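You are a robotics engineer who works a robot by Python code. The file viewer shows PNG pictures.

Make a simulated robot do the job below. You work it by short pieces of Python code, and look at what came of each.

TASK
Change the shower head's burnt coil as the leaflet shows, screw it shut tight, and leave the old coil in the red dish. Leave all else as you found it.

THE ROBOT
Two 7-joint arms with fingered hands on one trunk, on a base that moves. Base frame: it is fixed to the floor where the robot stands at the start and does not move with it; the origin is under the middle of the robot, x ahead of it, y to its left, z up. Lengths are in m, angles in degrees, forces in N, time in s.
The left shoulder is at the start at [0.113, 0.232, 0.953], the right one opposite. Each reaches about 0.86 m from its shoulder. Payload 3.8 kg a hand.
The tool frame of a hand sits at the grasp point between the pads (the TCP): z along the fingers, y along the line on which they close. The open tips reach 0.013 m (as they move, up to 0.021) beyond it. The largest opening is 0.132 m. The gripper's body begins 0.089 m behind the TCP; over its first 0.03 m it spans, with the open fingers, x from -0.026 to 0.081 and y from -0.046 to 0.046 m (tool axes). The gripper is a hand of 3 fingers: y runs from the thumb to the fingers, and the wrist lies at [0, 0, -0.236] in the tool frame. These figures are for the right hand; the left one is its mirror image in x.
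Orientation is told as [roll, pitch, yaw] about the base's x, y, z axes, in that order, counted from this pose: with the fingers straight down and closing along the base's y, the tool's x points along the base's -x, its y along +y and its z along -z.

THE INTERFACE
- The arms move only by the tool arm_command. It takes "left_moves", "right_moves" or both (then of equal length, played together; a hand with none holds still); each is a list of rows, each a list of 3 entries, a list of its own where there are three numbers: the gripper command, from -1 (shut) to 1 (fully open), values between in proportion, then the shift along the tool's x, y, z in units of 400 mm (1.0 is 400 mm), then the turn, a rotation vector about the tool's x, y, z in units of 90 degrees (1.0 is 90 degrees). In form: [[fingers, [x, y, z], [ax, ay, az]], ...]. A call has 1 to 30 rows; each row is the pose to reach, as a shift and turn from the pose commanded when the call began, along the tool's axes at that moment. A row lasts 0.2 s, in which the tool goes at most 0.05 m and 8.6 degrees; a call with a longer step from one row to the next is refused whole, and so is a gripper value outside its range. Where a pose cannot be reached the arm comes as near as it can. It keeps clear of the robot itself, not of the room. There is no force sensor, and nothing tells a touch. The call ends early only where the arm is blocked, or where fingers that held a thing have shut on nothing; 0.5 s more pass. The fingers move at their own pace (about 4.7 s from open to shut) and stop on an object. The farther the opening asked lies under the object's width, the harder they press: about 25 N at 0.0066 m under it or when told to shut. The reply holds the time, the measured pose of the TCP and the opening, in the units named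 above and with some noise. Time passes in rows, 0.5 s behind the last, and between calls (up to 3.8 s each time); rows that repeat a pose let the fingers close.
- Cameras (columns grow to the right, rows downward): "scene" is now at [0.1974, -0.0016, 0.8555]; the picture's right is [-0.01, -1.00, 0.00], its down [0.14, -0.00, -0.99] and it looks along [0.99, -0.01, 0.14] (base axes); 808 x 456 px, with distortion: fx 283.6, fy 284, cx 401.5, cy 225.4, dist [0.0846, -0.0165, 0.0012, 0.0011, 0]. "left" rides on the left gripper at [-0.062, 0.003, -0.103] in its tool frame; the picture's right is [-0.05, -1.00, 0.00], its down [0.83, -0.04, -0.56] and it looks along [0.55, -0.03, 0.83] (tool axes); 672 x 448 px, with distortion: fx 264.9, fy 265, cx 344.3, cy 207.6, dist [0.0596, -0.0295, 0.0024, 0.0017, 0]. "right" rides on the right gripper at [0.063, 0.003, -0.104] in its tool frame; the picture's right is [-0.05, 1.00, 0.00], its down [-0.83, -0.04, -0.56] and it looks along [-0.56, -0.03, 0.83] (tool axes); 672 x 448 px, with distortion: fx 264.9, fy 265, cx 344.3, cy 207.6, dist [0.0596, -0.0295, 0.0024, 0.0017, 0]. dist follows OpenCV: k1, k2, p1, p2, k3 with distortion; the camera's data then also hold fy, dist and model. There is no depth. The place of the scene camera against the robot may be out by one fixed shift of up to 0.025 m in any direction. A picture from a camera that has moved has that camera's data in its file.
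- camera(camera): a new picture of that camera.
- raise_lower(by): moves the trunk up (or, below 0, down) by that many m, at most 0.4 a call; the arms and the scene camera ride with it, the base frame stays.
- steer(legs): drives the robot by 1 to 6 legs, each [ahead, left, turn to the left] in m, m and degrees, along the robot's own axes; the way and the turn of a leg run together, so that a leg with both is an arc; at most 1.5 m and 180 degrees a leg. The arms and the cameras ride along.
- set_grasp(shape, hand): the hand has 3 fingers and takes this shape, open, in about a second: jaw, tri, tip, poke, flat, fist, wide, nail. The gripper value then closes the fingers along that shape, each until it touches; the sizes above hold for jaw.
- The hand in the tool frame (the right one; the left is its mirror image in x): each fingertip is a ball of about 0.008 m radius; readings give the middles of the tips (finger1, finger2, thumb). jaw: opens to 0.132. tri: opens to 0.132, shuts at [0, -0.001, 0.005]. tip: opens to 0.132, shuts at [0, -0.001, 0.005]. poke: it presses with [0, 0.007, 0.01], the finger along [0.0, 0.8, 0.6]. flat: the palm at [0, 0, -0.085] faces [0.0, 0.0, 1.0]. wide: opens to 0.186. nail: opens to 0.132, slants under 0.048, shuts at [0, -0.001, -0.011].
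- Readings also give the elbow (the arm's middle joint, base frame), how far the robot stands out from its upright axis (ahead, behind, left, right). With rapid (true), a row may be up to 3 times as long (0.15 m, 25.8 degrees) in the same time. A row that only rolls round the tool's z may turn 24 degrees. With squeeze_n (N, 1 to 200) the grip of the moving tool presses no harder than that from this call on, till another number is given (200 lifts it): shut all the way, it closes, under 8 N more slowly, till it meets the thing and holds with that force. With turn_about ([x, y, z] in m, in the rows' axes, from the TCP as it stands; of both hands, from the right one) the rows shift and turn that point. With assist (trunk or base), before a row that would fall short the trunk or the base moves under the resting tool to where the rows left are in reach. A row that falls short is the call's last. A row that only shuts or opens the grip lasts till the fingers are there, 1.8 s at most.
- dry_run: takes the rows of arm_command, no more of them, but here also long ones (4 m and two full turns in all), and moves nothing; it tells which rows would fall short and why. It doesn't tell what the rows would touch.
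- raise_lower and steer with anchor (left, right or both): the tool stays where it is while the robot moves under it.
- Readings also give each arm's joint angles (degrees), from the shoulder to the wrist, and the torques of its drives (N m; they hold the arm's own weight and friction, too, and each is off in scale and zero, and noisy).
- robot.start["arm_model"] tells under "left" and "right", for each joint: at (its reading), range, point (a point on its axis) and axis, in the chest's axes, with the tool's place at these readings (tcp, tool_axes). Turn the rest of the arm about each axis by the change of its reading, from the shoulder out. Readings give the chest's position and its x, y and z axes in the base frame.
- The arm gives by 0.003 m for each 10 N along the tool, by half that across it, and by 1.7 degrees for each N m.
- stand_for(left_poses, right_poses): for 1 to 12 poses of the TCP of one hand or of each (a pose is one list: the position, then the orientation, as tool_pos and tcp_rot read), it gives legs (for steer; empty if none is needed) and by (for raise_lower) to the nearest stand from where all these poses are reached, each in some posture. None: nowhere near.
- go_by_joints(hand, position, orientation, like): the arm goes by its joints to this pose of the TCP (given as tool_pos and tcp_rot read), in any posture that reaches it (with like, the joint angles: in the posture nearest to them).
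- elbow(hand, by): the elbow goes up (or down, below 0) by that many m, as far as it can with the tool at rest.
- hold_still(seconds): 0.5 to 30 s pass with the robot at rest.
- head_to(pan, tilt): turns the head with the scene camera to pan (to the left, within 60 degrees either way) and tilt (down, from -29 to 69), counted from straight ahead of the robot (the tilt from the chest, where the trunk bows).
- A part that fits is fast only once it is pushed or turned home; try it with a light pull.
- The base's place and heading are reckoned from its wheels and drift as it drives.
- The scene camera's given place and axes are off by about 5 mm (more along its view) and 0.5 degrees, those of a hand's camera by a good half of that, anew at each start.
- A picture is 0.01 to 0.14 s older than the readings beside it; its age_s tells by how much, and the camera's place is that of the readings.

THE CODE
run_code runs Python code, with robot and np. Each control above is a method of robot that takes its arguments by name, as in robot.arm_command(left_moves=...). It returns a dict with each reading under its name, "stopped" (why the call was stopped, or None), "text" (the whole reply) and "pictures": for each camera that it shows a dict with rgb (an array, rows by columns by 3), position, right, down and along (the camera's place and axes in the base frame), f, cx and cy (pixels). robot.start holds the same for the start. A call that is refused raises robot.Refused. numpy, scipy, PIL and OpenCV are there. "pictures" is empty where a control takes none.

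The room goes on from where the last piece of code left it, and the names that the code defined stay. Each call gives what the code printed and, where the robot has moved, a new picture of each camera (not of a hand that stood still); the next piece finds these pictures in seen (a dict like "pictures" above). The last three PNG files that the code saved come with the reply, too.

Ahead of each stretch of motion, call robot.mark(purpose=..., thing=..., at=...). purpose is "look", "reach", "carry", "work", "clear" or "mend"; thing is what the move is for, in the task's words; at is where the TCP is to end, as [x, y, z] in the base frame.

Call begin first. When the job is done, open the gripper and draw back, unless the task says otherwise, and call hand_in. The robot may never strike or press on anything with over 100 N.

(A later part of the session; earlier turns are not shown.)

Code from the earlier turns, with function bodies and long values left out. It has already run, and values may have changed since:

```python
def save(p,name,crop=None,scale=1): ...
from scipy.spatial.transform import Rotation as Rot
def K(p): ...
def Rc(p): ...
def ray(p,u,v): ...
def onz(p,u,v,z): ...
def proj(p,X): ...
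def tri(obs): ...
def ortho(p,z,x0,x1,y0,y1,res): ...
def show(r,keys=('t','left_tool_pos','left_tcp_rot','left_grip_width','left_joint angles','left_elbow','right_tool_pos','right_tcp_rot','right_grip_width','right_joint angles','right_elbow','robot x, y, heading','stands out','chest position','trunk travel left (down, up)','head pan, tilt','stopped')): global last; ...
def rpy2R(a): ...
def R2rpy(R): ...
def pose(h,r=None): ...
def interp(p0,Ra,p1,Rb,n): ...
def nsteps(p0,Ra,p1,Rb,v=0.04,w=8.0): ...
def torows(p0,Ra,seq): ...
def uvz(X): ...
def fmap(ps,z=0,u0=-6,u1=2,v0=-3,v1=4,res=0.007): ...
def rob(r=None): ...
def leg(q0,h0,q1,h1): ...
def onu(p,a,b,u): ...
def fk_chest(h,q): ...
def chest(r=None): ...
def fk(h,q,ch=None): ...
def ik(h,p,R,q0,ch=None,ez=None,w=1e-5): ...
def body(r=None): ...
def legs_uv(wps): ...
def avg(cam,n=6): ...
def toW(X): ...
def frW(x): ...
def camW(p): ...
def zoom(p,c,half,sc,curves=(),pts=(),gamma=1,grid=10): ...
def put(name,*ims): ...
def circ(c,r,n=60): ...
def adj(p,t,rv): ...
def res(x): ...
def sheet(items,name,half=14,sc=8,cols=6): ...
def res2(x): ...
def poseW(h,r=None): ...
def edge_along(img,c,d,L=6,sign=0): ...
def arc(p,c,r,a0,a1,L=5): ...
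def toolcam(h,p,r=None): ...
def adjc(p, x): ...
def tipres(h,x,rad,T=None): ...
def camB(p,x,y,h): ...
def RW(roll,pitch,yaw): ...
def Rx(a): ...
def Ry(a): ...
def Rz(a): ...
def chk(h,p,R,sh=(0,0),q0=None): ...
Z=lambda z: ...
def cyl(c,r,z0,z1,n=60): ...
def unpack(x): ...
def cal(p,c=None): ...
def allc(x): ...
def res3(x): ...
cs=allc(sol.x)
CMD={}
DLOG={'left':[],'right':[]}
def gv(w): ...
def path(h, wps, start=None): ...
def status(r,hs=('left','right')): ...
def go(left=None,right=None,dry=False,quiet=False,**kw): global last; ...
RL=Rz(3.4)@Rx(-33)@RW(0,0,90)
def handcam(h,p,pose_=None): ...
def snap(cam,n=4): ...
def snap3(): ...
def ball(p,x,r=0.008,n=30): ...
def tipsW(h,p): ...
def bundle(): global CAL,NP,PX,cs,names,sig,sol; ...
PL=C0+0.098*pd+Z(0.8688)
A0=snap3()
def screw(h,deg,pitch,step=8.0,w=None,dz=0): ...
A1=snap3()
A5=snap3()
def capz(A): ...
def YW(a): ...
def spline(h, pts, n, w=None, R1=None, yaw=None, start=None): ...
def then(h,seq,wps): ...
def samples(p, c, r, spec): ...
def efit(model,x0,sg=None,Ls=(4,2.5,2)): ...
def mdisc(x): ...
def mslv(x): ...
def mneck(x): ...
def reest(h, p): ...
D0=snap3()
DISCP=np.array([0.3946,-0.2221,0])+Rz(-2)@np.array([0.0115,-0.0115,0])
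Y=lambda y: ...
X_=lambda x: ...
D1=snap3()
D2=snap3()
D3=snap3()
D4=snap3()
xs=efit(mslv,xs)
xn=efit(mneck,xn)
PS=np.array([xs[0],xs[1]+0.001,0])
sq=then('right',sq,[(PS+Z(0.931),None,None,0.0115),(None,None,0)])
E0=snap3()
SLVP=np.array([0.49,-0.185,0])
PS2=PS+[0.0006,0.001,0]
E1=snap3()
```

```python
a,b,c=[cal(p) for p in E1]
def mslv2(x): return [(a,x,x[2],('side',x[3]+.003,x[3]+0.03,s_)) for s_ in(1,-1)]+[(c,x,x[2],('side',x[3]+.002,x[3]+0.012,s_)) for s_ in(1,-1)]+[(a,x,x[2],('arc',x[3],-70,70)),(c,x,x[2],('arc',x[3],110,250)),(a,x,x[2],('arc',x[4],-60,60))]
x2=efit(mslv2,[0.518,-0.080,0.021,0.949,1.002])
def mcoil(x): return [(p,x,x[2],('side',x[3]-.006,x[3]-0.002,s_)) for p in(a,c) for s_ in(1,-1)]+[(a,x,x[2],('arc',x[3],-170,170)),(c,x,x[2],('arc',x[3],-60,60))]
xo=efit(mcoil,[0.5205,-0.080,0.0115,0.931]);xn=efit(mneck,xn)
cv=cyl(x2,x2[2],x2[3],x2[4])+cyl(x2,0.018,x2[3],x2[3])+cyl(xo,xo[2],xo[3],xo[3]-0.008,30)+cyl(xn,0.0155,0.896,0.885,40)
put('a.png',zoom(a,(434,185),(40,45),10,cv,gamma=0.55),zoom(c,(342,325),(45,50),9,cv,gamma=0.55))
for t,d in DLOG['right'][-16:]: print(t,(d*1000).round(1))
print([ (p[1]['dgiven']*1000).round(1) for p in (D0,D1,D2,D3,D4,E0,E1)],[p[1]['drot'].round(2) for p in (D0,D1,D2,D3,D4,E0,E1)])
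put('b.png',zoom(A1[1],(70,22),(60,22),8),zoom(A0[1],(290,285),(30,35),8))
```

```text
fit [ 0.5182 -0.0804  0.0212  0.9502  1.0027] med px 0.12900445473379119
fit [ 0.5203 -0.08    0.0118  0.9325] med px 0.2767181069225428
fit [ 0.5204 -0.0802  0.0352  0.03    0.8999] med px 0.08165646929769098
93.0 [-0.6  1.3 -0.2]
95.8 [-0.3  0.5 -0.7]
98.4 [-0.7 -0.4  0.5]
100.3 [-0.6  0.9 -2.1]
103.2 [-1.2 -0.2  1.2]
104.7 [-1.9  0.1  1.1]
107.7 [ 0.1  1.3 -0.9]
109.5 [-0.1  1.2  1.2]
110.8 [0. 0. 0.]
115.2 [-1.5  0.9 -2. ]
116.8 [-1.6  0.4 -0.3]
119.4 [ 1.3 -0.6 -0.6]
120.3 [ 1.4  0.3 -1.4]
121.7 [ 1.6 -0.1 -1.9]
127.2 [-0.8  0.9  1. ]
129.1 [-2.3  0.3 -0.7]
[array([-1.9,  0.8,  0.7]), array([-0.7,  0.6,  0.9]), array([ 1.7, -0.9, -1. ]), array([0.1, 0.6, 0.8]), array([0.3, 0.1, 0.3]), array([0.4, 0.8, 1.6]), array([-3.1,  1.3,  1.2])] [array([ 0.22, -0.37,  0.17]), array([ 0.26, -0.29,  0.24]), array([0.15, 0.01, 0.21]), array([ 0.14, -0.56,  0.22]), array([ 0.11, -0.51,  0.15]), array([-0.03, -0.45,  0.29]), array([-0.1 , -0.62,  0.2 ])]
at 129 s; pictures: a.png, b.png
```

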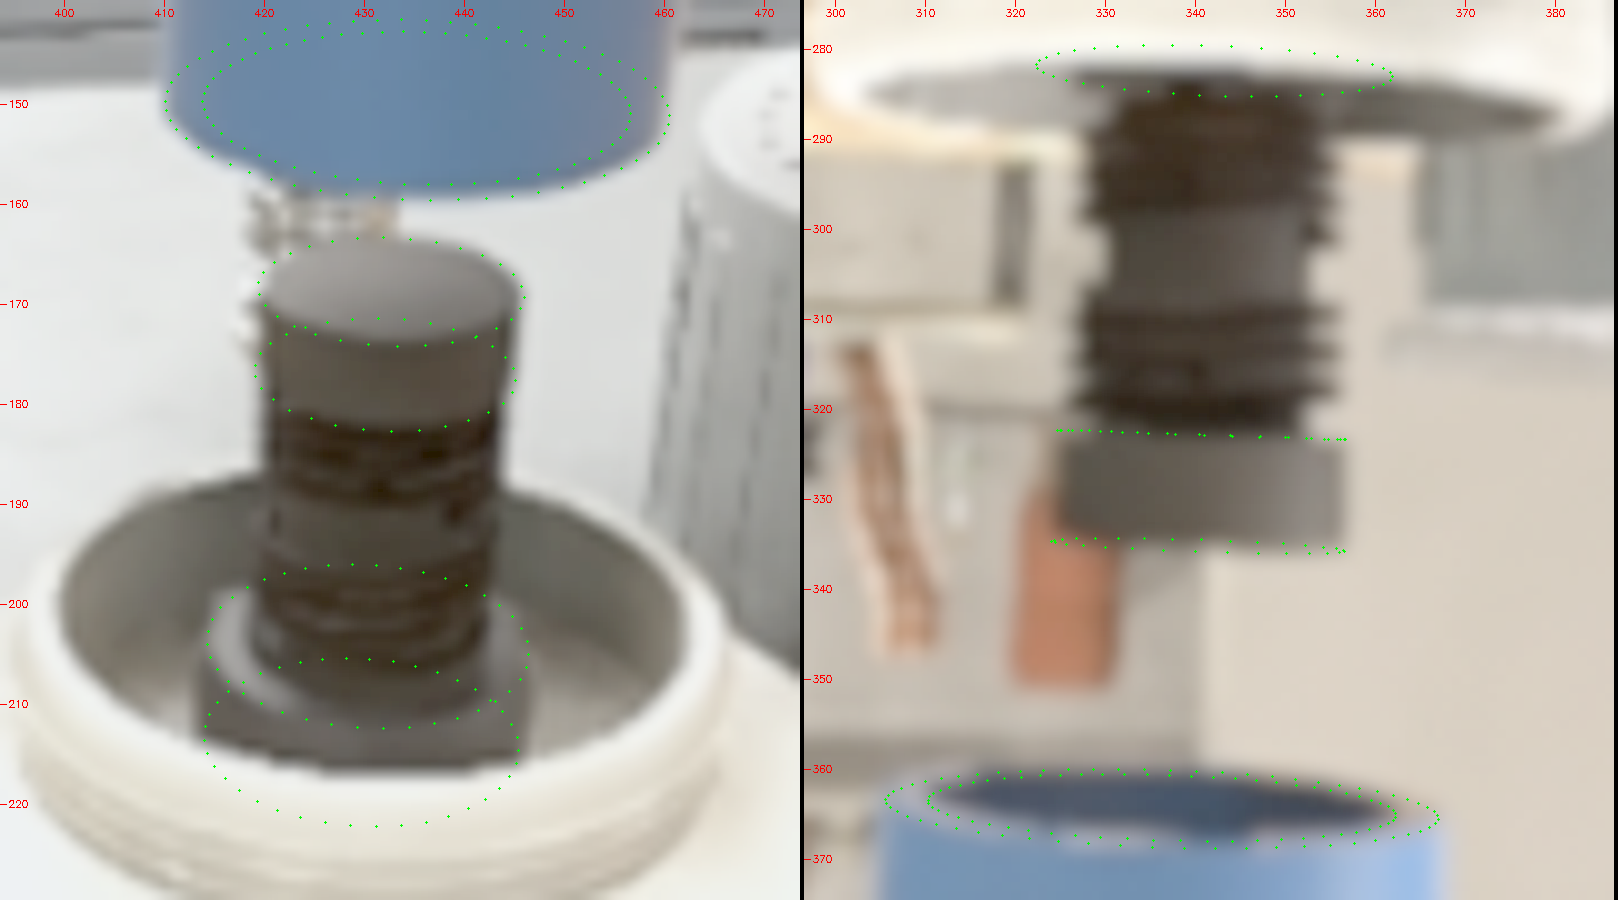

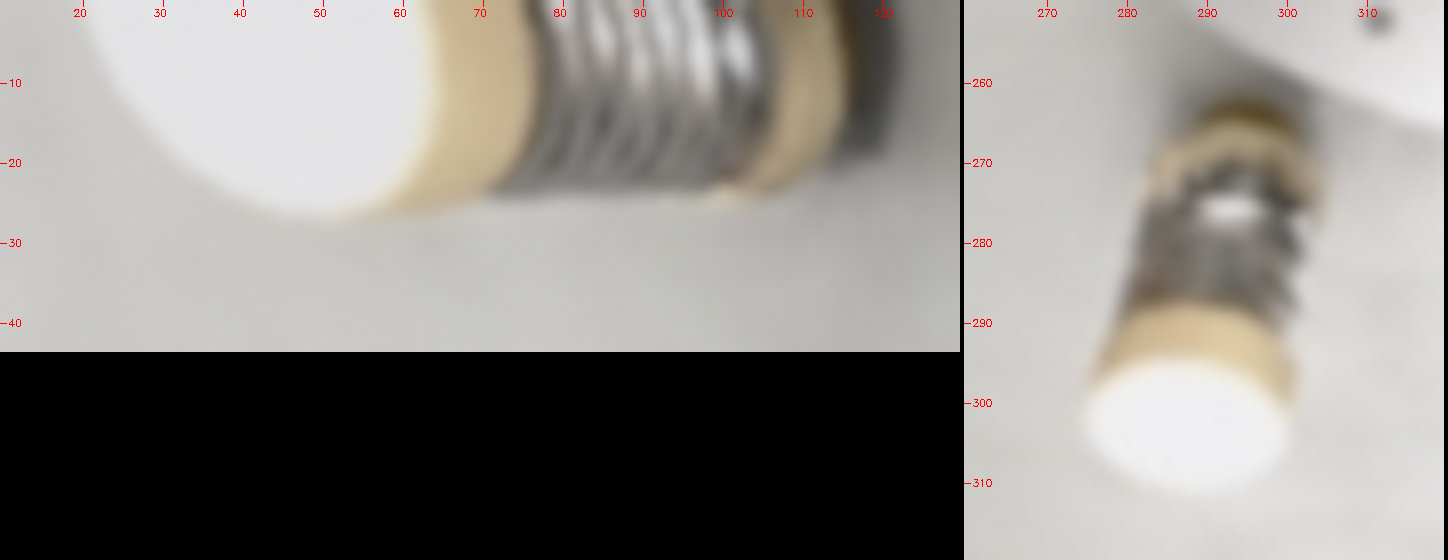

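```python
def fixcmd(h,dp=(0,0,0),dr=(0,0,0)):
    CMD[h]=(CMD[h][0]+np.array(dp),Rot.from_rotvec(np.radians(dr)).as_matrix()@CMD[h][1])
fixcmd('right',(-0.0014,0.0006,0),(0.1,-0.4,0.25))
SLVP=np.array([0.506,-0.188,0])
robot.mark(purpose="carry",thing="blue sleeve",at=list(frW(SLVP+Z(0.889))))
sq=spline('right',[SLVP+Z(1.005),SLVP+Z(0.98),SLVP+Z(0.900)],8,R1=YW(180))
sq=then('right',sq,[(SLVP+Z(0.8892),None,None,0.004)])
r=go(right=sq)
E2=snap3()
r=go(right=path('right',[(None,None,0.058)]))
E3=snap3()
put('a.png',zoom(E2[0],(545,215),(60,60),5),zoom(E3[0],(545,215),(60,60),5))
put('b.png',zoom(E2[1],(350,170),(80,80),4),zoom(E3[1],(350,170),(80,80),4))
```

```text
right cmd [ 0.506  -0.188   0.8892] d mm [0.2 1.9 0.2] drot [0.3 0.  0.1] rpy [  -0.3    0.  -179.9] w 0.0351 
   j [85.0, 65.4, -83.9, 113.2, -92.3, 74.3, -24.3] tq [13.13, 4.37, 6.07, 0.4, -0.06, 0.04, 0.13] 
   tips [[0.0116, 0.025, 0.005], [-0.0116, 0.027, 0.005], [0.0004, -0.0259, 0.0037]]
t 131.7
stopped None
>> right joints allow a turn about the tool's z of: [190.0, -140.0]
chest [0.0799 0.0169 1.1811]
right cmd [ 0.506  -0.188   0.8892] d mm [0.3 1.9 0.1] drot [0.3 0.  0.1] rpy [  -0.3    0.  -179.9] w 0.0571 
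   j [84.9, 65.4, -83.9, 113.1, -92.3, 74.3, -24.3] tq [12.77, 4.92, 6.18, 0.78, 0.05, 0.18, 0.13] 
   tips [[0.012, 0.037, 0.0052], [-0.0117, 0.0376, 0.0045], [-0.0001, -0.0389, 0.0043]]
t 132.9
stopped None
>> right joints allow a turn about the tool's z of: [190.0, -140.0]
chest [0.0799 0.0169 1.1811]
at 133 s; pictures: scene, right, a.png, b.png
```

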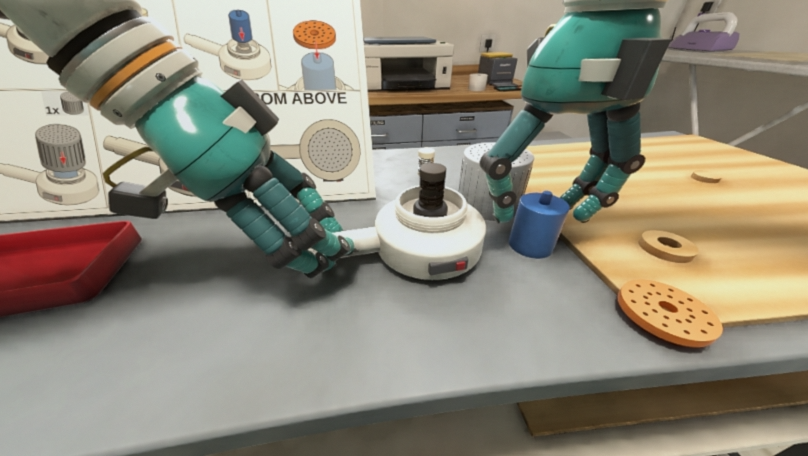

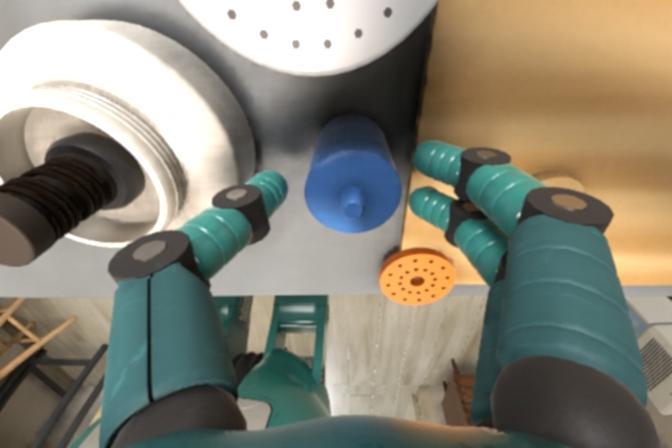

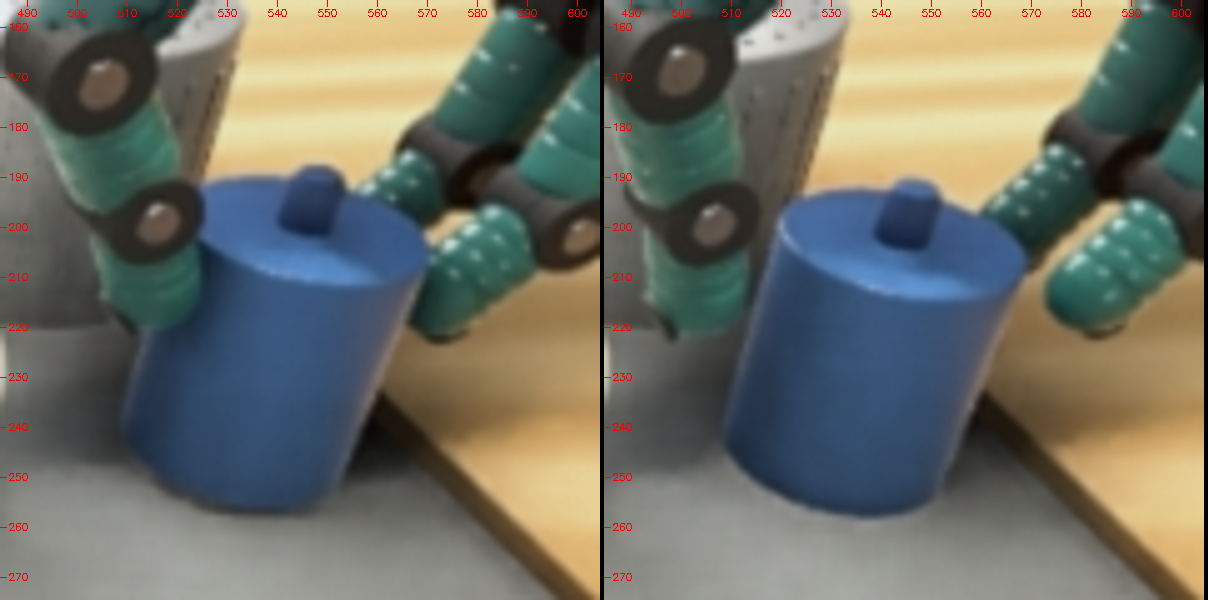

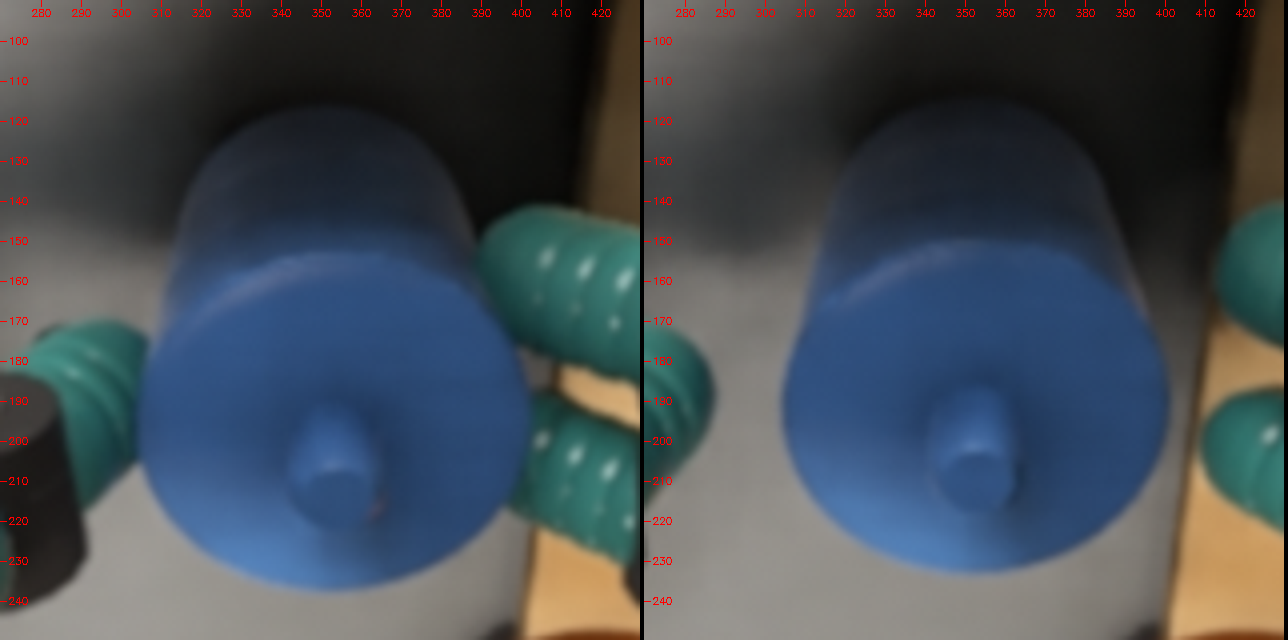

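```python
fixcmd('right',(0,0.0007,0),(0.15,0,0))
PC=np.array([0.5204,-0.0801+0.0016,0])
robot.mark(purpose="reach",thing="burnt coil",at=list(frW(PC+Z(0.9255))))
sq=path('right',[(SLVP+Z(0.925),None,None,0.018)])
sq+=spline('right',[SLVP+Z(0.99),PC+Z(1.01),PC+Z(0.952)],8,w=0.044,R1=YW(180),start=sq[-1][:2])
sq=then('right',sq,[(PC+Z(0.9255),None,None,0.009),(None,None,0)])
r=go(right=sq,squeeze_n=200)
G0=snap3()
a,b,c=[cal(p) for p in G0]
cv=cyl(xo,xo[2],xo[3],xo[3]-0.008,30)+[circ([xn[0],xn[1],xn[4]],xn[3])]
put('a.png',zoom(a,(434,190),(60,60),5,cv),zoom(c,(342,315),(60,60),5,cv),zoom(b,(350,165),(60,60),5,cv))
```

```text
right cmd [ 0.5204 -0.0785  0.9255] d mm [ 1.3 -0.8 -1.4] drot [0.1 0.  0. ] rpy [ -0.1   0.  180. ] w 0.0144 
   j [93.3, 49.2, -83.2, 104.9, -87.9, 78.8, -15.5] tq [15.81, 3.58, 6.97, 0.42, 0.19, 0.24, 0.12] 
   tips [[0.0117, 0.0106, 0.0045], [-0.0122, 0.0138, 0.0049], [0.0005, -0.0182, 0.0038]]
t 137.9
stopped None
>> right joints allow a turn about the tool's z of: [190.0, -150.0]
chest [0.0792 0.0169 1.1818]
at 138 s; pictures: scene, right, a.png
```

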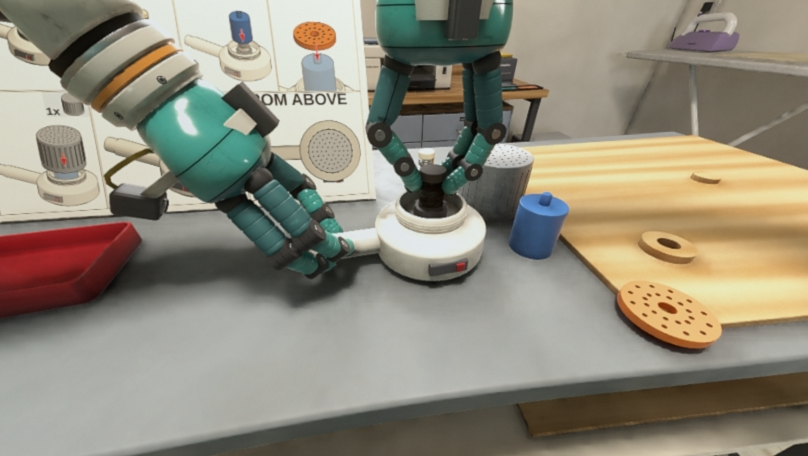

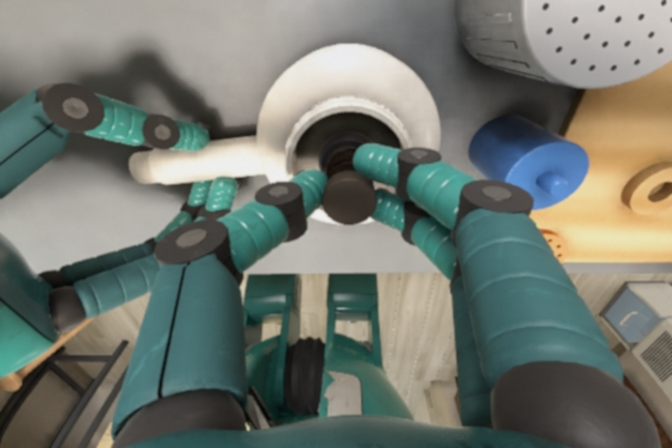

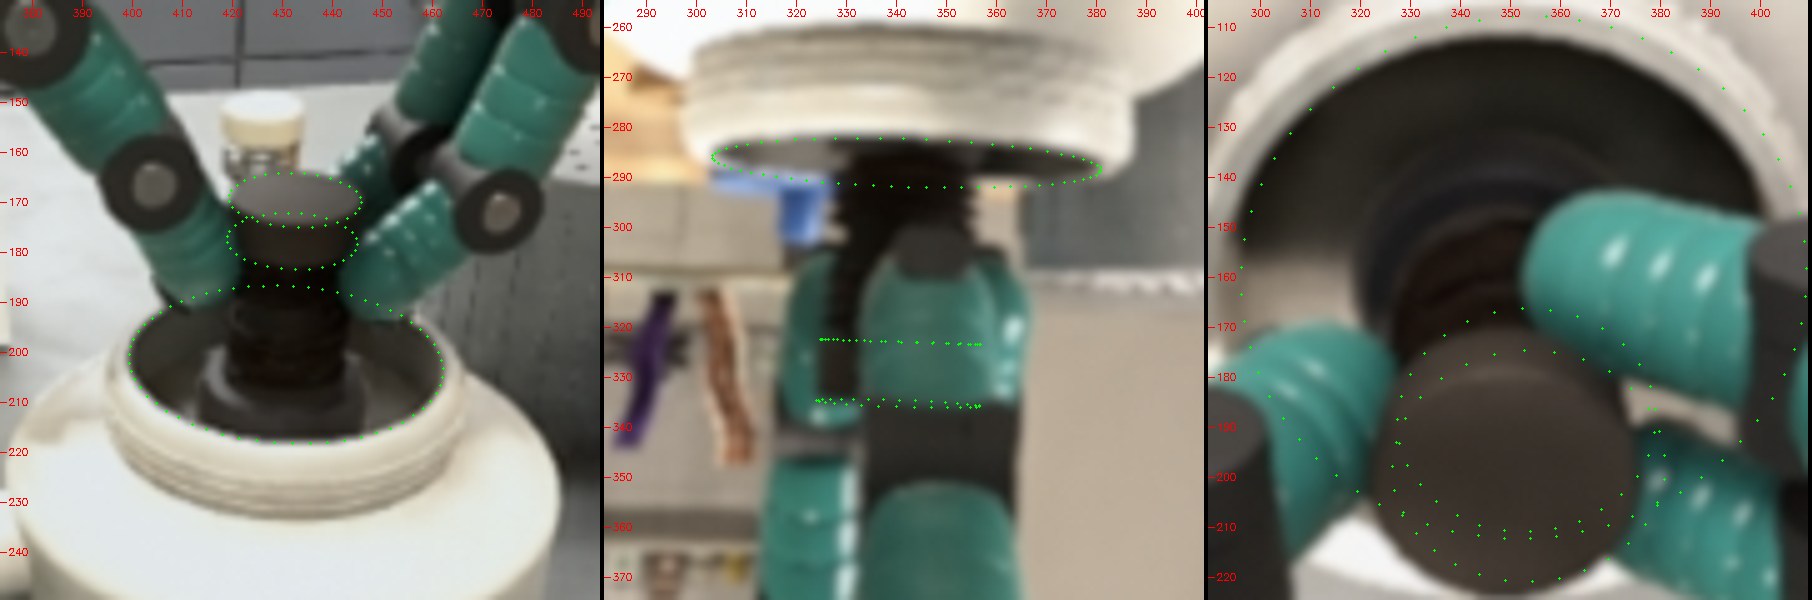

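```python
robot.mark(purpose="work",thing="burnt coil (pull out)",at=list(frW(PC+Z(0.96))))
r=go(right=path('right',[(PC+X_(-0.0007)+Z(0.9345),None,None,0.002)]));status(r,('left',))
G1=snap3()
a,b,c=[cal(p) for p in G1]
put('a.png',zoom(a,(434,210),(60,80),5,cv),zoom(c,(342,295),(60,80),5,cv),zoom(b,(350,165),(60,80),5,cv))
```

```text
right cmd [ 0.5197 -0.0785  0.9345] d mm [ 0.  -1.  -1.2] drot [0.2 0.  0.1] rpy [  -0.2    0.  -179.9] w 0.0139 
   j [94.0, 49.6, -82.6, 105.3, -86.9, 79.6, -15.4] tq [15.68, 4.97, 7.03, 0.45, 0.08, 0.22, 0.12] 
   tips [[0.0117, 0.0106, 0.0045], [-0.0122, 0.0138, 0.0049], [-0.0001, -0.0169, 0.0038]]
t 139.2
stopped None
>> right joints allow a turn about the tool's z of: [190.0, -150.0]
chest [0.079  0.017  1.1818]
left cmd [0.5136 0.0175 0.8688] d mm [-1.8 -0.  -0.3] drot [ 0.  -0.1  0.2] rpy [-0.1 33.  93.5] w 0.0203 
   j [85.0, 50.5, -90.4, 107.0, -88.4, 37.4, 73.3] tq [15.96, 4.75, 5.88, 1.38, 0.1, -0.43, 0.09] 
   tips [[-0.0121, 0.018, 0.0038], [0.0122, 0.0151, 0.0042], [-0.0002, -0.0173, 0.0038]]
t 139.2
stopped None
>> right joints allow a turn about the tool's z of: [190.0, -150.0]
chest [0.079  0.017  1.1818]
at 139 s; pictures: scene, right, a.png
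```

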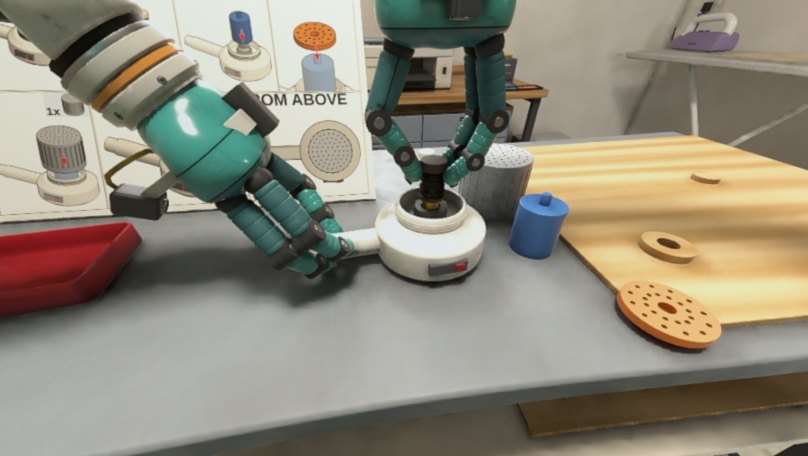

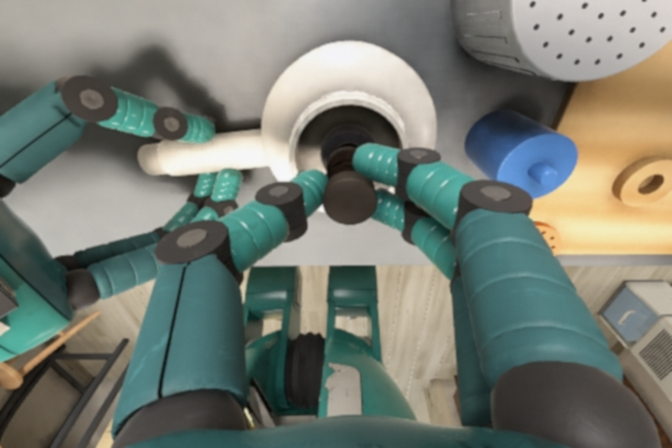

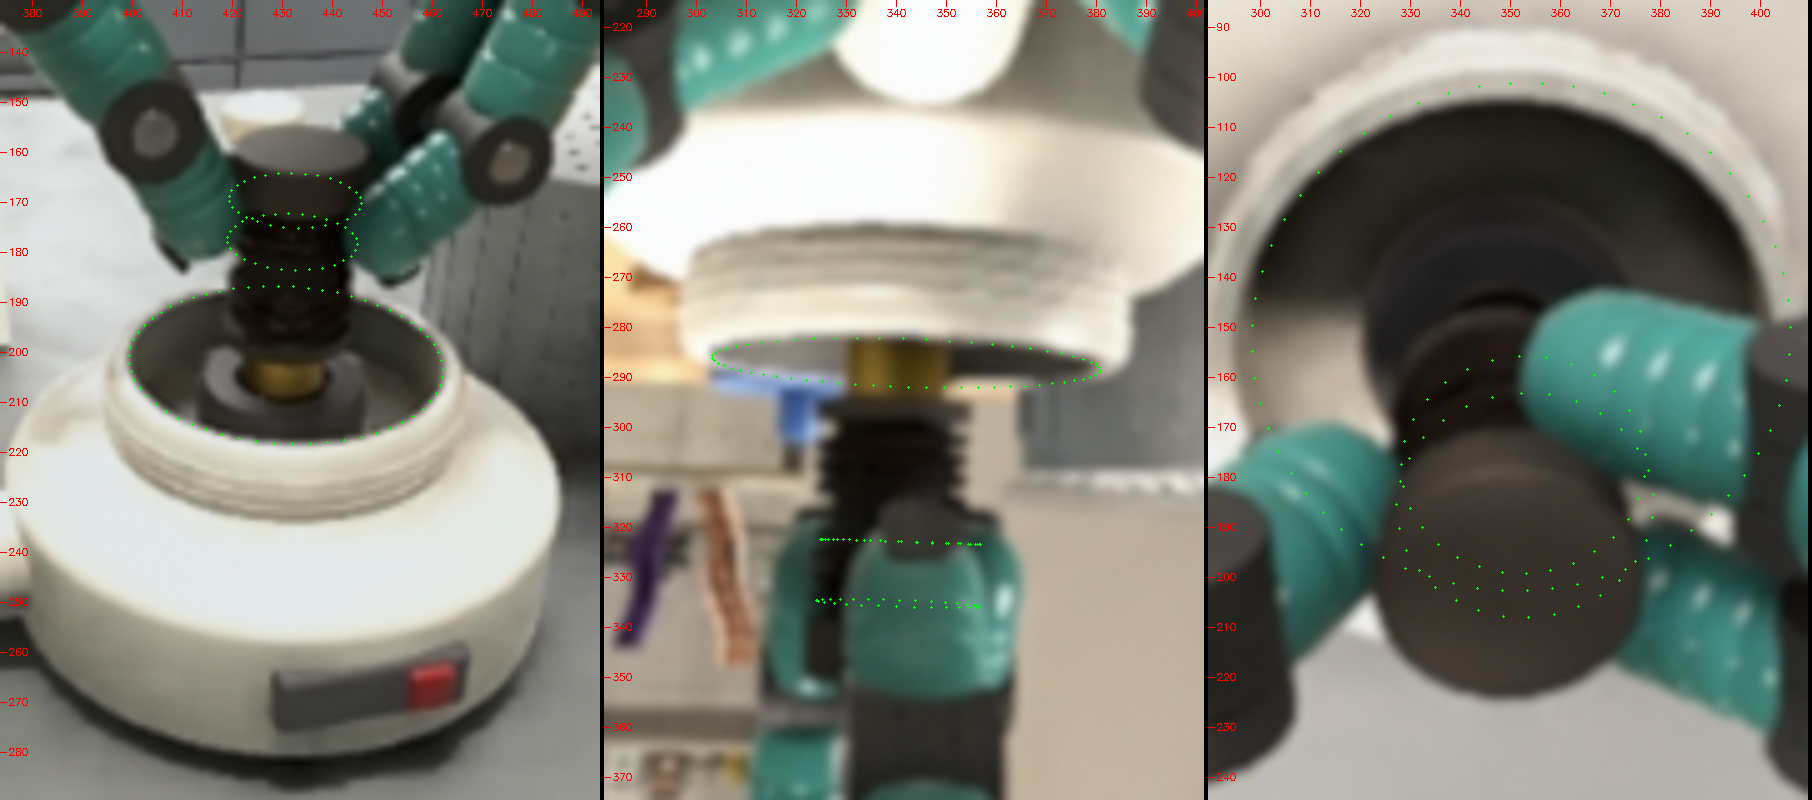

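```python
zr=tri([(cs[5],318,76),(cs[3],130,222)])[0][2];print(zr,tri([(cs[5],323,139.5),(cs[3],76,279)]))
dc=np.array([onz(cs[5],*uv,0.866) for uv in[(232,79),(319,75),(324,140),(246,142)]]);print(dc,dc.mean(0))
def tiltR(R,deg,az): return Rot.from_rotvec(np.radians(deg)*np.array([np.sin(np.radians(az)),-np.cos(np.radians(az)),0])).as_matrix()@R
for p in([0.535,0.262,0.886],[0.53,0.25,0.886],[0.525,0.245,0.886]):
    for t in(0,5,9):
        R=tiltR(YW(180),t,60);print(p,t,R[:,2],chk('right',p,R))
for p in ([0.42,0.40,1.02],[0.38,0.38,1.0]): print(chk('left',p,RL))
```

```text
0.8633816657794336 (array([0.5037, 0.2094, 0.8661]), [array([-0.3,  0.3]), array([ 1.2, -0.3])])
[[0.5821 0.3328 0.866 ]
 [0.5931 0.2143 0.866 ]
 [0.5034 0.2073 0.866 ]
 [0.4941 0.3286 0.866 ]] [0.5432 0.2708 0.866 ]
[0.535, 0.262, 0.886] 0 [ 0.  0. -1.] (array([106., -23., -89.,  14., -75.,  78., -34.]), np.float64(0.0107), array([0.34, 0.02, 1.16]))
[0.535, 0.262, 0.886] 5 [ 0.0436  0.0755 -0.9962] (array([103., -18., -81.,  24., -86.,  77., -29.]), np.float64(0.0), array([ 0.36, -0.  ,  1.16]))
[0.535, 0.262, 0.886] 9 [ 0.0782  0.1355 -0.9877] (array([101., -10., -82.,  40., -89.,  72., -20.]), np.float64(0.0), array([ 0.39, -0.03,  1.17]))
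[0.53, 0.25, 0.886] 0 [ 0.  0. -1.] (array([106., -23., -88.,  13., -76.,  80., -34.]), np.float64(0.0026), array([0.34, 0.02, 1.16]))
[0.53, 0.25, 0.886] 5 [ 0.0436  0.0755 -0.9962] (array([102., -12., -82.,  37., -87.,  76., -22.]), np.float64(0.0), array([ 0.38, -0.03,  1.17]))
[0.53, 0.25, 0.886] 9 [ 0.0782  0.1355 -0.9877] (array([101.,  -6., -82.,  48., -90.,  72., -16.]), np.float64(0.0), array([ 0.4 , -0.05,  1.17]))
[0.525, 0.245, 0.886] 0 [ 0.  0. -1.] (array([103., -19., -81.,  22., -85.,  82., -29.]), np.float64(0.0), array([0.35, 0.  , 1.16]))
[0.525, 0.245, 0.886] 5 [ 0.0436  0.0755 -0.9962] (array([101.,  -9., -82.,  42., -88.,  76., -19.]), np.float64(0.0), array([ 0.39, -0.04,  1.17]))
[0.525, 0.245, 0.886] 9 [ 0.0782  0.1355 -0.9877] (array([100.,  -5., -82.,  51., -90.,  71., -14.]), np.float64(0.0), array([ 0.4 , -0.06,  1.17]))
(array([ 90., 115., -94., 111., -42.,  69.,   5.]), np.float64(0.0), array([0.12, 0.56, 1.29]))
(array([ 91., 120., -99., 121., -45.,  63.,   6.]), np.float64(0.0), array([0.09, 0.56, 1.29]))
at 139 s; pictures: none, as the robot has not moved
```

```python
DISH=np.array([0.536,0.253,0])
robot.mark(purpose="carry",thing="burnt coil",at=list(frW(DISH+Z(0.885))))
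r=go(right=path('right',[(PC+X_(-0.0002)+Z(0.962),None,None,0.009)]))
G2=snap3()
a,b,c=[cal(p) for p in G2]
xn=efit(mneck,xn)
P1=np.array([0.5195,-0.0805,0])
cv=cyl(P1,0.0115,0.968,0.960,30)+cyl(P1,0.0115,0.935,0.932,30)+cyl(P1,0.0075,0.924,0.924,20)+[circ([xn[0],xn[1],xn[4]],xn[3])]+cyl(xn,0.009,0.8965,0.8965,24)
put('a.png',zoom(a,(434,170),(45,55),9,cv,gamma=0.6),zoom(c,(342,335),(45,60),8,cv,gamma=0.7))
```

```text
right cmd [ 0.5202 -0.0785  0.962 ] d mm [ 0.4 -0.1  0.6] drot [0.2 0.  0.1] rpy [  -0.2    0.  -179.9] w 0.0139 
   j [96.3, 50.5, -80.8, 105.4, -84.1, 82.0, -15.8] tq [14.44, 4.38, 6.24, 0.38, -0.08, 0.14, 0.09] 
   tips [[0.0117, 0.0106, 0.0045], [-0.0122, 0.0138, 0.0049], [-0.0001, -0.0169, 0.0038]]
t 140.5
stopped None
>> right joints allow a turn about the tool's z of: [190.0, -150.0]
chest [0.079  0.017  1.1818]
fit [ 0.5202 -0.0803  0.0352  0.03    0.8999] med px 0.1390489374582349
at 140 s; pictures: scene, right, a.png
```

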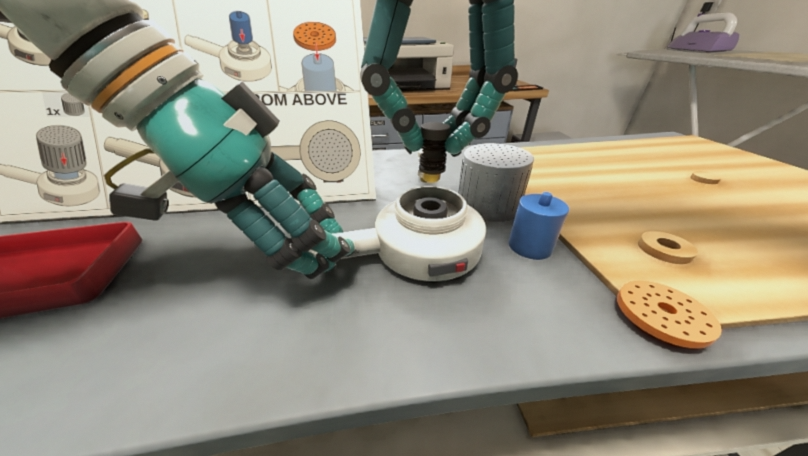

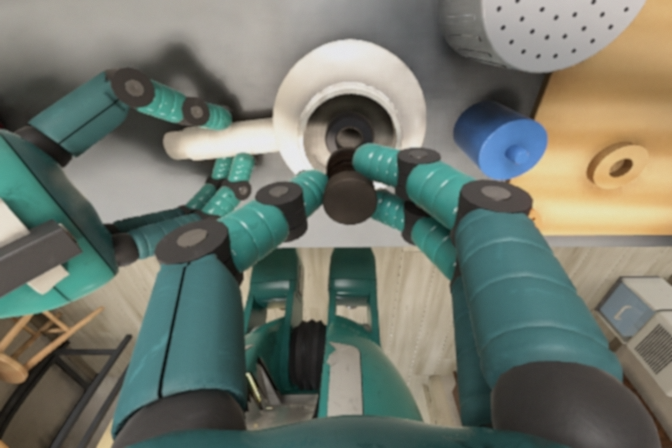

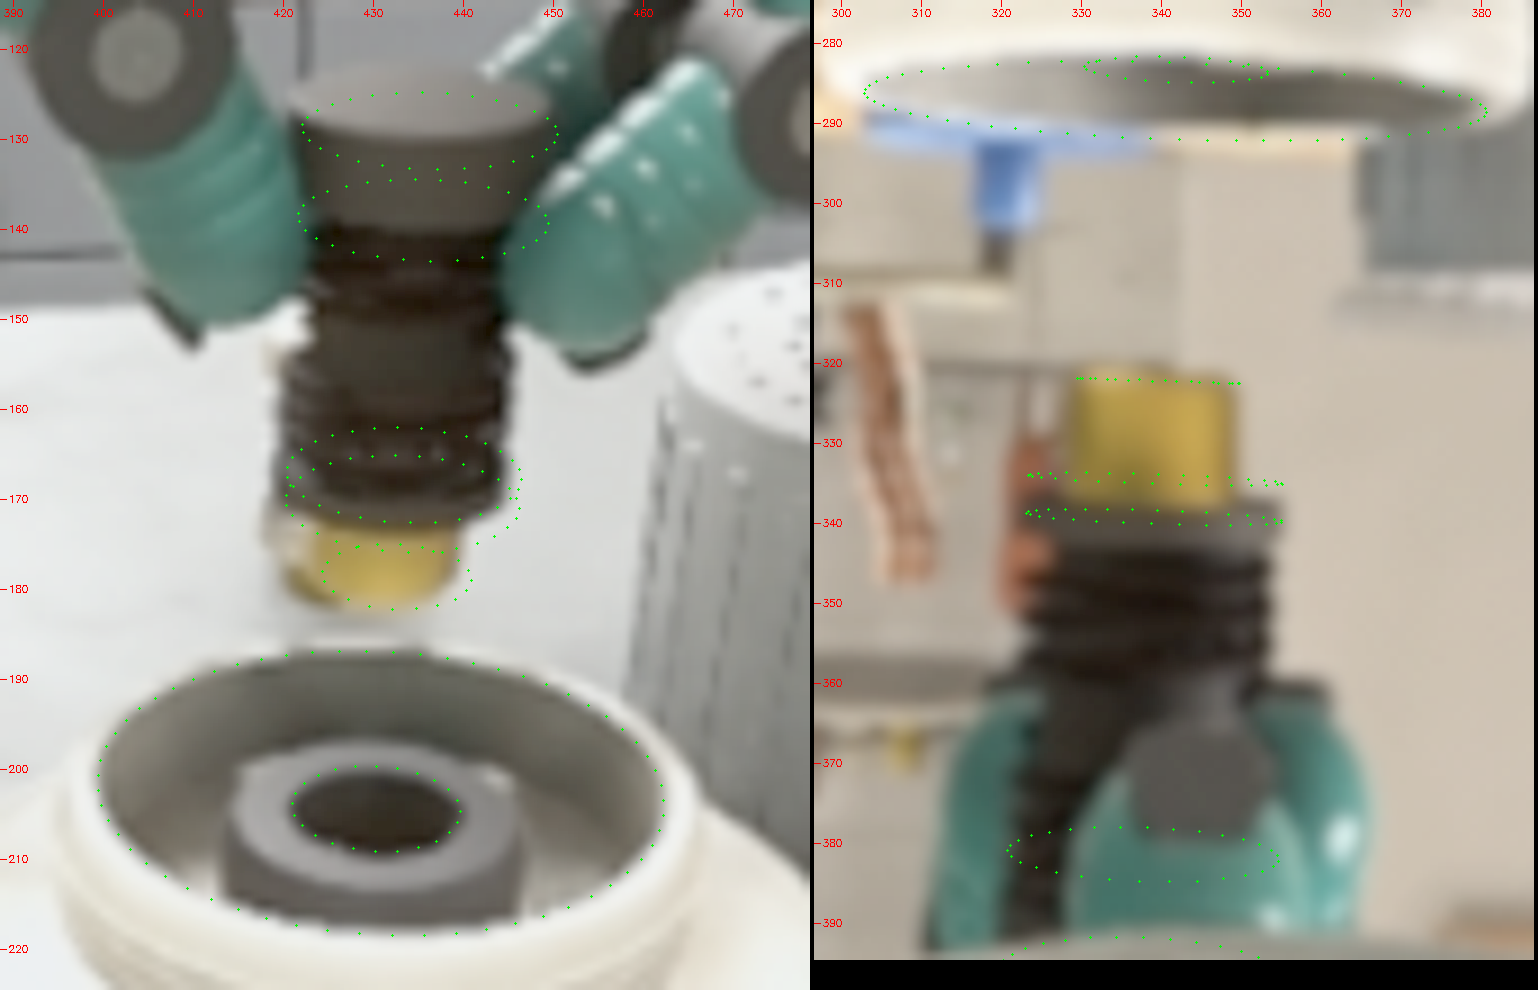

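```python
LGRIP=(CMD['left'][0].copy(),CMD['left'][1].copy())
LW=np.array([0.43,0.42,1.0])
RD=tiltR(YW(180),6.5,60)
PD=DISH+Z(0.8465)-0.0385*RD[:,2]
sl=path('left',[(PL-0.04*RL[:,2],None,0.048,0.02)])
sl+=spline('left',[PL-0.16*RL[:,2],LW],14,w=0.048,start=sl[-1][:2])
sr=path('right',[(CMD['right'][0]+Z(0.012),None,None,0.004)])
sr+=spline('right',[[0.52,0.05,1.0],PD+Z(0.11),PD+Z(0.025)],14,R1=RD,start=sr[-1][:2])
print(np.array([l[0]-r_[0] for l,r_ in zip(sl,sr)]))
go(sl,sr,dry=True)
r=go(left=path('left',[(None,None,0.048)]))
r=go(sl,sr)
H0=snap3()
a,b,c=[cal(p) for p in H0]
put('a.png',zoom(a,(90,240),(90,90),5),zoom(b,(350,165),(130,110),4,pts=[DISH+Z(0.8465)]+list(dc)))
```

```text
[[-0.0072  0.1069 -0.0804]
 [-0.0079  0.1178 -0.0677]
 [-0.0088  0.1286 -0.0575]
 [-0.0111  0.1302 -0.0446]
 [-0.0152  0.133  -0.0326]
 [-0.0209  0.1368 -0.0222]
 [-0.0281  0.141  -0.0136]
 [-0.0364  0.1453 -0.0064]
 [-0.0456  0.1493 -0.    ]
 [-0.0553  0.1527  0.006 ]
 [-0.0651  0.1555  0.0125]
 [-0.0747  0.1578  0.0201]
 [-0.0838  0.1597  0.0296]
 [-0.0919  0.1619  0.0419]
 [-0.0987  0.1659  0.0575]
 [-0.1037  0.1732  0.0749]]
17 ['every row is in reach', 'left fingertips at the last pose, as now bent (base frame): [[-4.651, -0.899, 0.99], [-4.634, -0.888, 1.003], [-4.657, -0.863, 0.996]]', 'right fingertips at the last pose, as now bent (base frame): [[-4.525, -0.706, 0.904], [-4.513, -0.727, 0.902], [-4.546, -0.726, 0.907]]']
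left cmd [0.5136 0.0175 0.8688] d mm [-2.  -0.1 -0.4] drot [ 0.1 -0.1  0.2] rpy [-0.1 32.9 93.5] w 0.0475 
   j [85.1, 50.5, -90.4, 106.9, -88.4, 37.5, 73.3] tq [15.88, 4.45, 6.29, 1.12, 0.09, -0.49, 0.1] 
   tips [[-0.0119, 0.0319, 0.0047], [0.0124, 0.0311, 0.0053], [-0.0005, -0.0331, 0.0043]]
t 141.7
stopped None
>> left joints allow a turn about the tool's z of: [240.0, -100.0]
chest [0.0791 0.0169 1.1818]
left cmd [0.43 0.42 1.  ] d mm [-2.7 -1.6 -0.8] drot [ 0.1 -0.1  0.2] rpy [-0.1 32.9 93.5] w 0.0476 
   j [69.5, 113.1, -77.7, 107.2, -39.3, 66.9, -0.6] tq [6.74, 7.06, 5.89, -1.12, 0.33, 0.13, 0.16] 
   tips [[-0.0119, 0.0319, 0.0047], [0.0124, 0.0311, 0.0053], [-0.0005, -0.0331, 0.0043]]
right cmd [0.5338 0.2492 0.9098] d mm [-0.6 -1.1  0.9] drot [-0.1 -0.1  0.2] rpy [ -5.5   3.3 180. ] w 0.0138 
   j [104.4, -7.3, -81.7, 43.5, -85.7, 75.7, -19.1] tq [15.05, 5.68, 4.21, 0.32, -0.05, -0.08, 0.14] 
   tips [[0.0117, 0.0106, 0.0045], [-0.0122, 0.0138, 0.0049], [-0.0001, -0.0169, 0.0038]]
t 145.5
stopped None
>> left joints allow a turn about the tool's z of: [170.0, -170.0]
>> right joints allow a turn about the tool's z of: [190.0, -150.0]
chest [0.0799 0.0169 1.1811]
at 145 s; pictures: scene, right, left, a.png
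```

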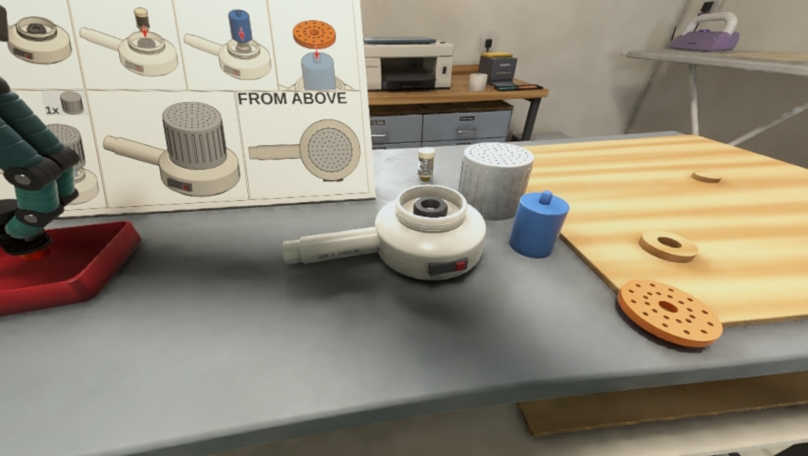

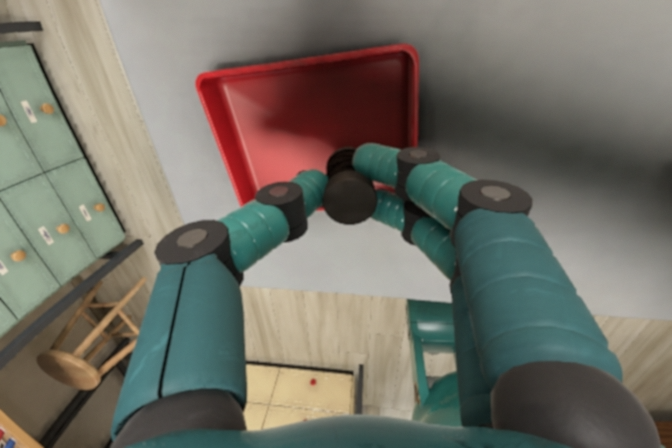

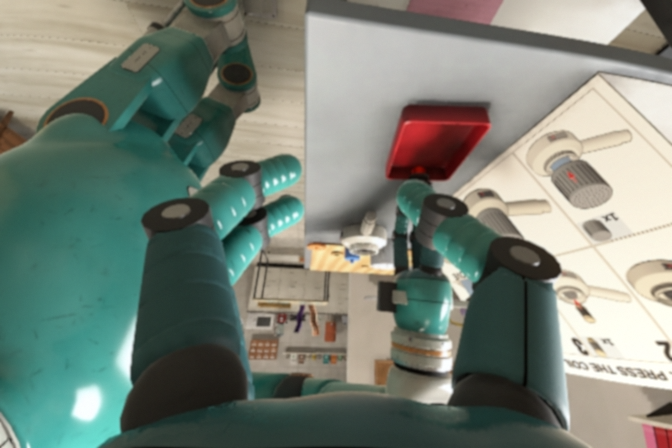

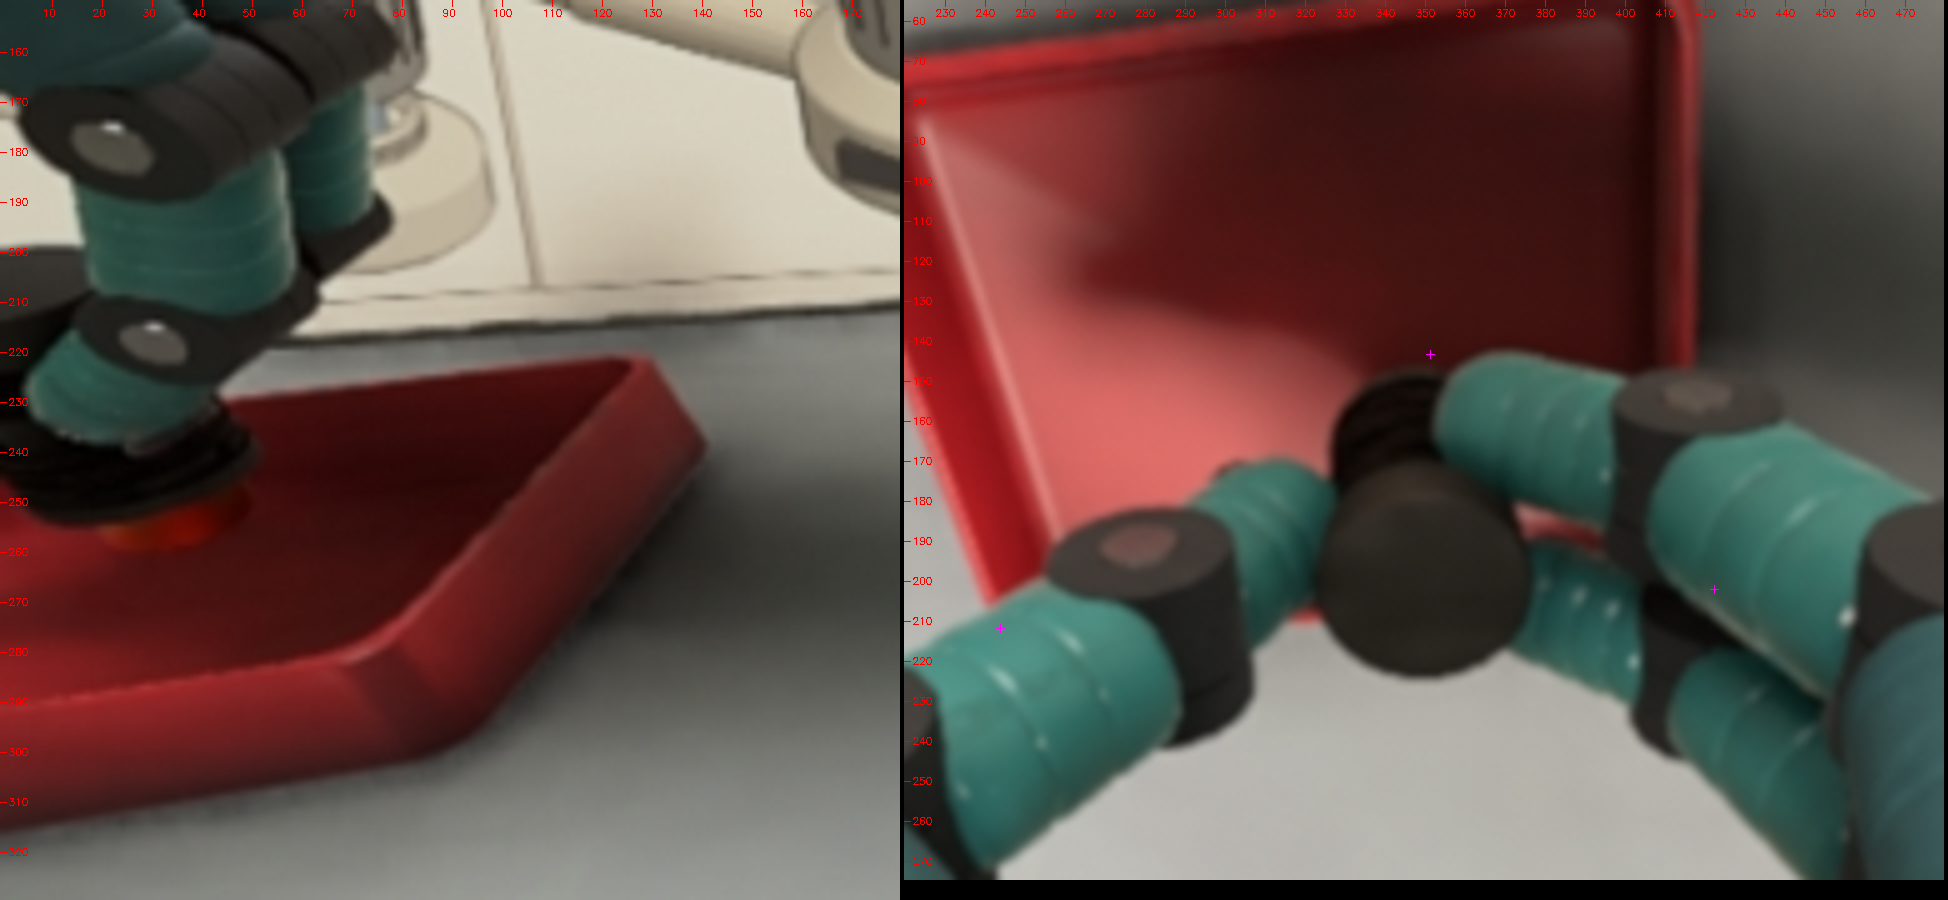

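```python
RD=tiltR(YW(180),4.0,60)
PD=DISH+X_(0.003)+Z(0.8462)-0.0385*RD[:,2]
r=go(right=path('right',[(PD+Z(0.006),RD,None,0.007),(PD,None,None,0.003)]))
H1=snap3()
r=go(right=path('right',[(None,None,0.044)]))
H2=snap3()
put('a.png',zoom(H1[0],(75,255),(75,60),4),zoom(H2[0],(75,255),(75,60),4))
a,b,c=[cal(p) for p in H2]
bb=cal(A0[1]);b2=cal(A5[1]);b3=cal(A1[1])
def mnew(x): return [(a,x,x[2],('side',x[3]-.006,x[3]-0.002,s_)) for s_ in(1,-1)]+[(p,x,x[2],('arc',x[3],-170,170)) for p in(bb,b2,cs[7])]+[(a,x,x[2],('arc',x[3],-70,70)),(a,x,x[2],('arc',x[3]-0.008,-70,70))]
xw=efit(mnew,[0.6835,-0.1177,0.0115,0.889])
cv=cyl(xw,xw[2],xw[3],xw[3]-0.008,30)+cyl(xw,0.0078,xw[3]-0.047,xw[3]-0.047,20)
put('b.png',zoom(a,(426,165),(22,26),8,cv),zoom(bb,(290,285),(26,34),6,cv),zoom(b2,(427,278),(26,34),6,cv),zoom(b3,(70,22),(60,22),4,cv))
```

```text
right cmd [0.5377 0.2507 0.8846] d mm [ 0.3 -1.8 -0.2] drot [-0.1 -0.1  0.1] rpy [ -3.4   2.1 180. ] w 0.0138 
   j [103.0, -14.4, -82.3, 29.9, -85.0, 77.0, -26.3] tq [14.23, 4.99, 3.21, 0.33, -0.03, -0.02, 0.14] 
   tips [[0.0117, 0.0106, 0.0045], [-0.0122, 0.0138, 0.0049], [-0.0001, -0.0169, 0.0038]]
t 146.9
stopped None
>> right joints allow a turn about the tool's z of: [200.0, -140.0]
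chest [0.0814 0.0171 1.1796]
right cmd [0.5377 0.2507 0.8846] d mm [ 0.  -1.7 -0.1] drot [-0.1 -0.1  0.1] rpy [ -3.4   2.1 180. ] w 0.043 
   j [103.0, -14.4, -82.3, 29.9, -85.0, 77.0, -26.3] tq [14.58, 5.53, 3.22, -0.12, 0.04, 0.03, 0.1] 
   tips [[0.012, 0.0287, 0.0046], [-0.0119, 0.0287, 0.005], [0.0, -0.0313, 0.0039]]
t 148.0
stopped None
>> right joints allow a turn about the tool's z of: [200.0, -140.0]
chest [0.0813 0.0172 1.1796]
fit [ 0.6839 -0.1176  0.0121  0.8873] med px 0.3345290171540593
at 148 s; pictures: scene, right, a.png, b.png
```

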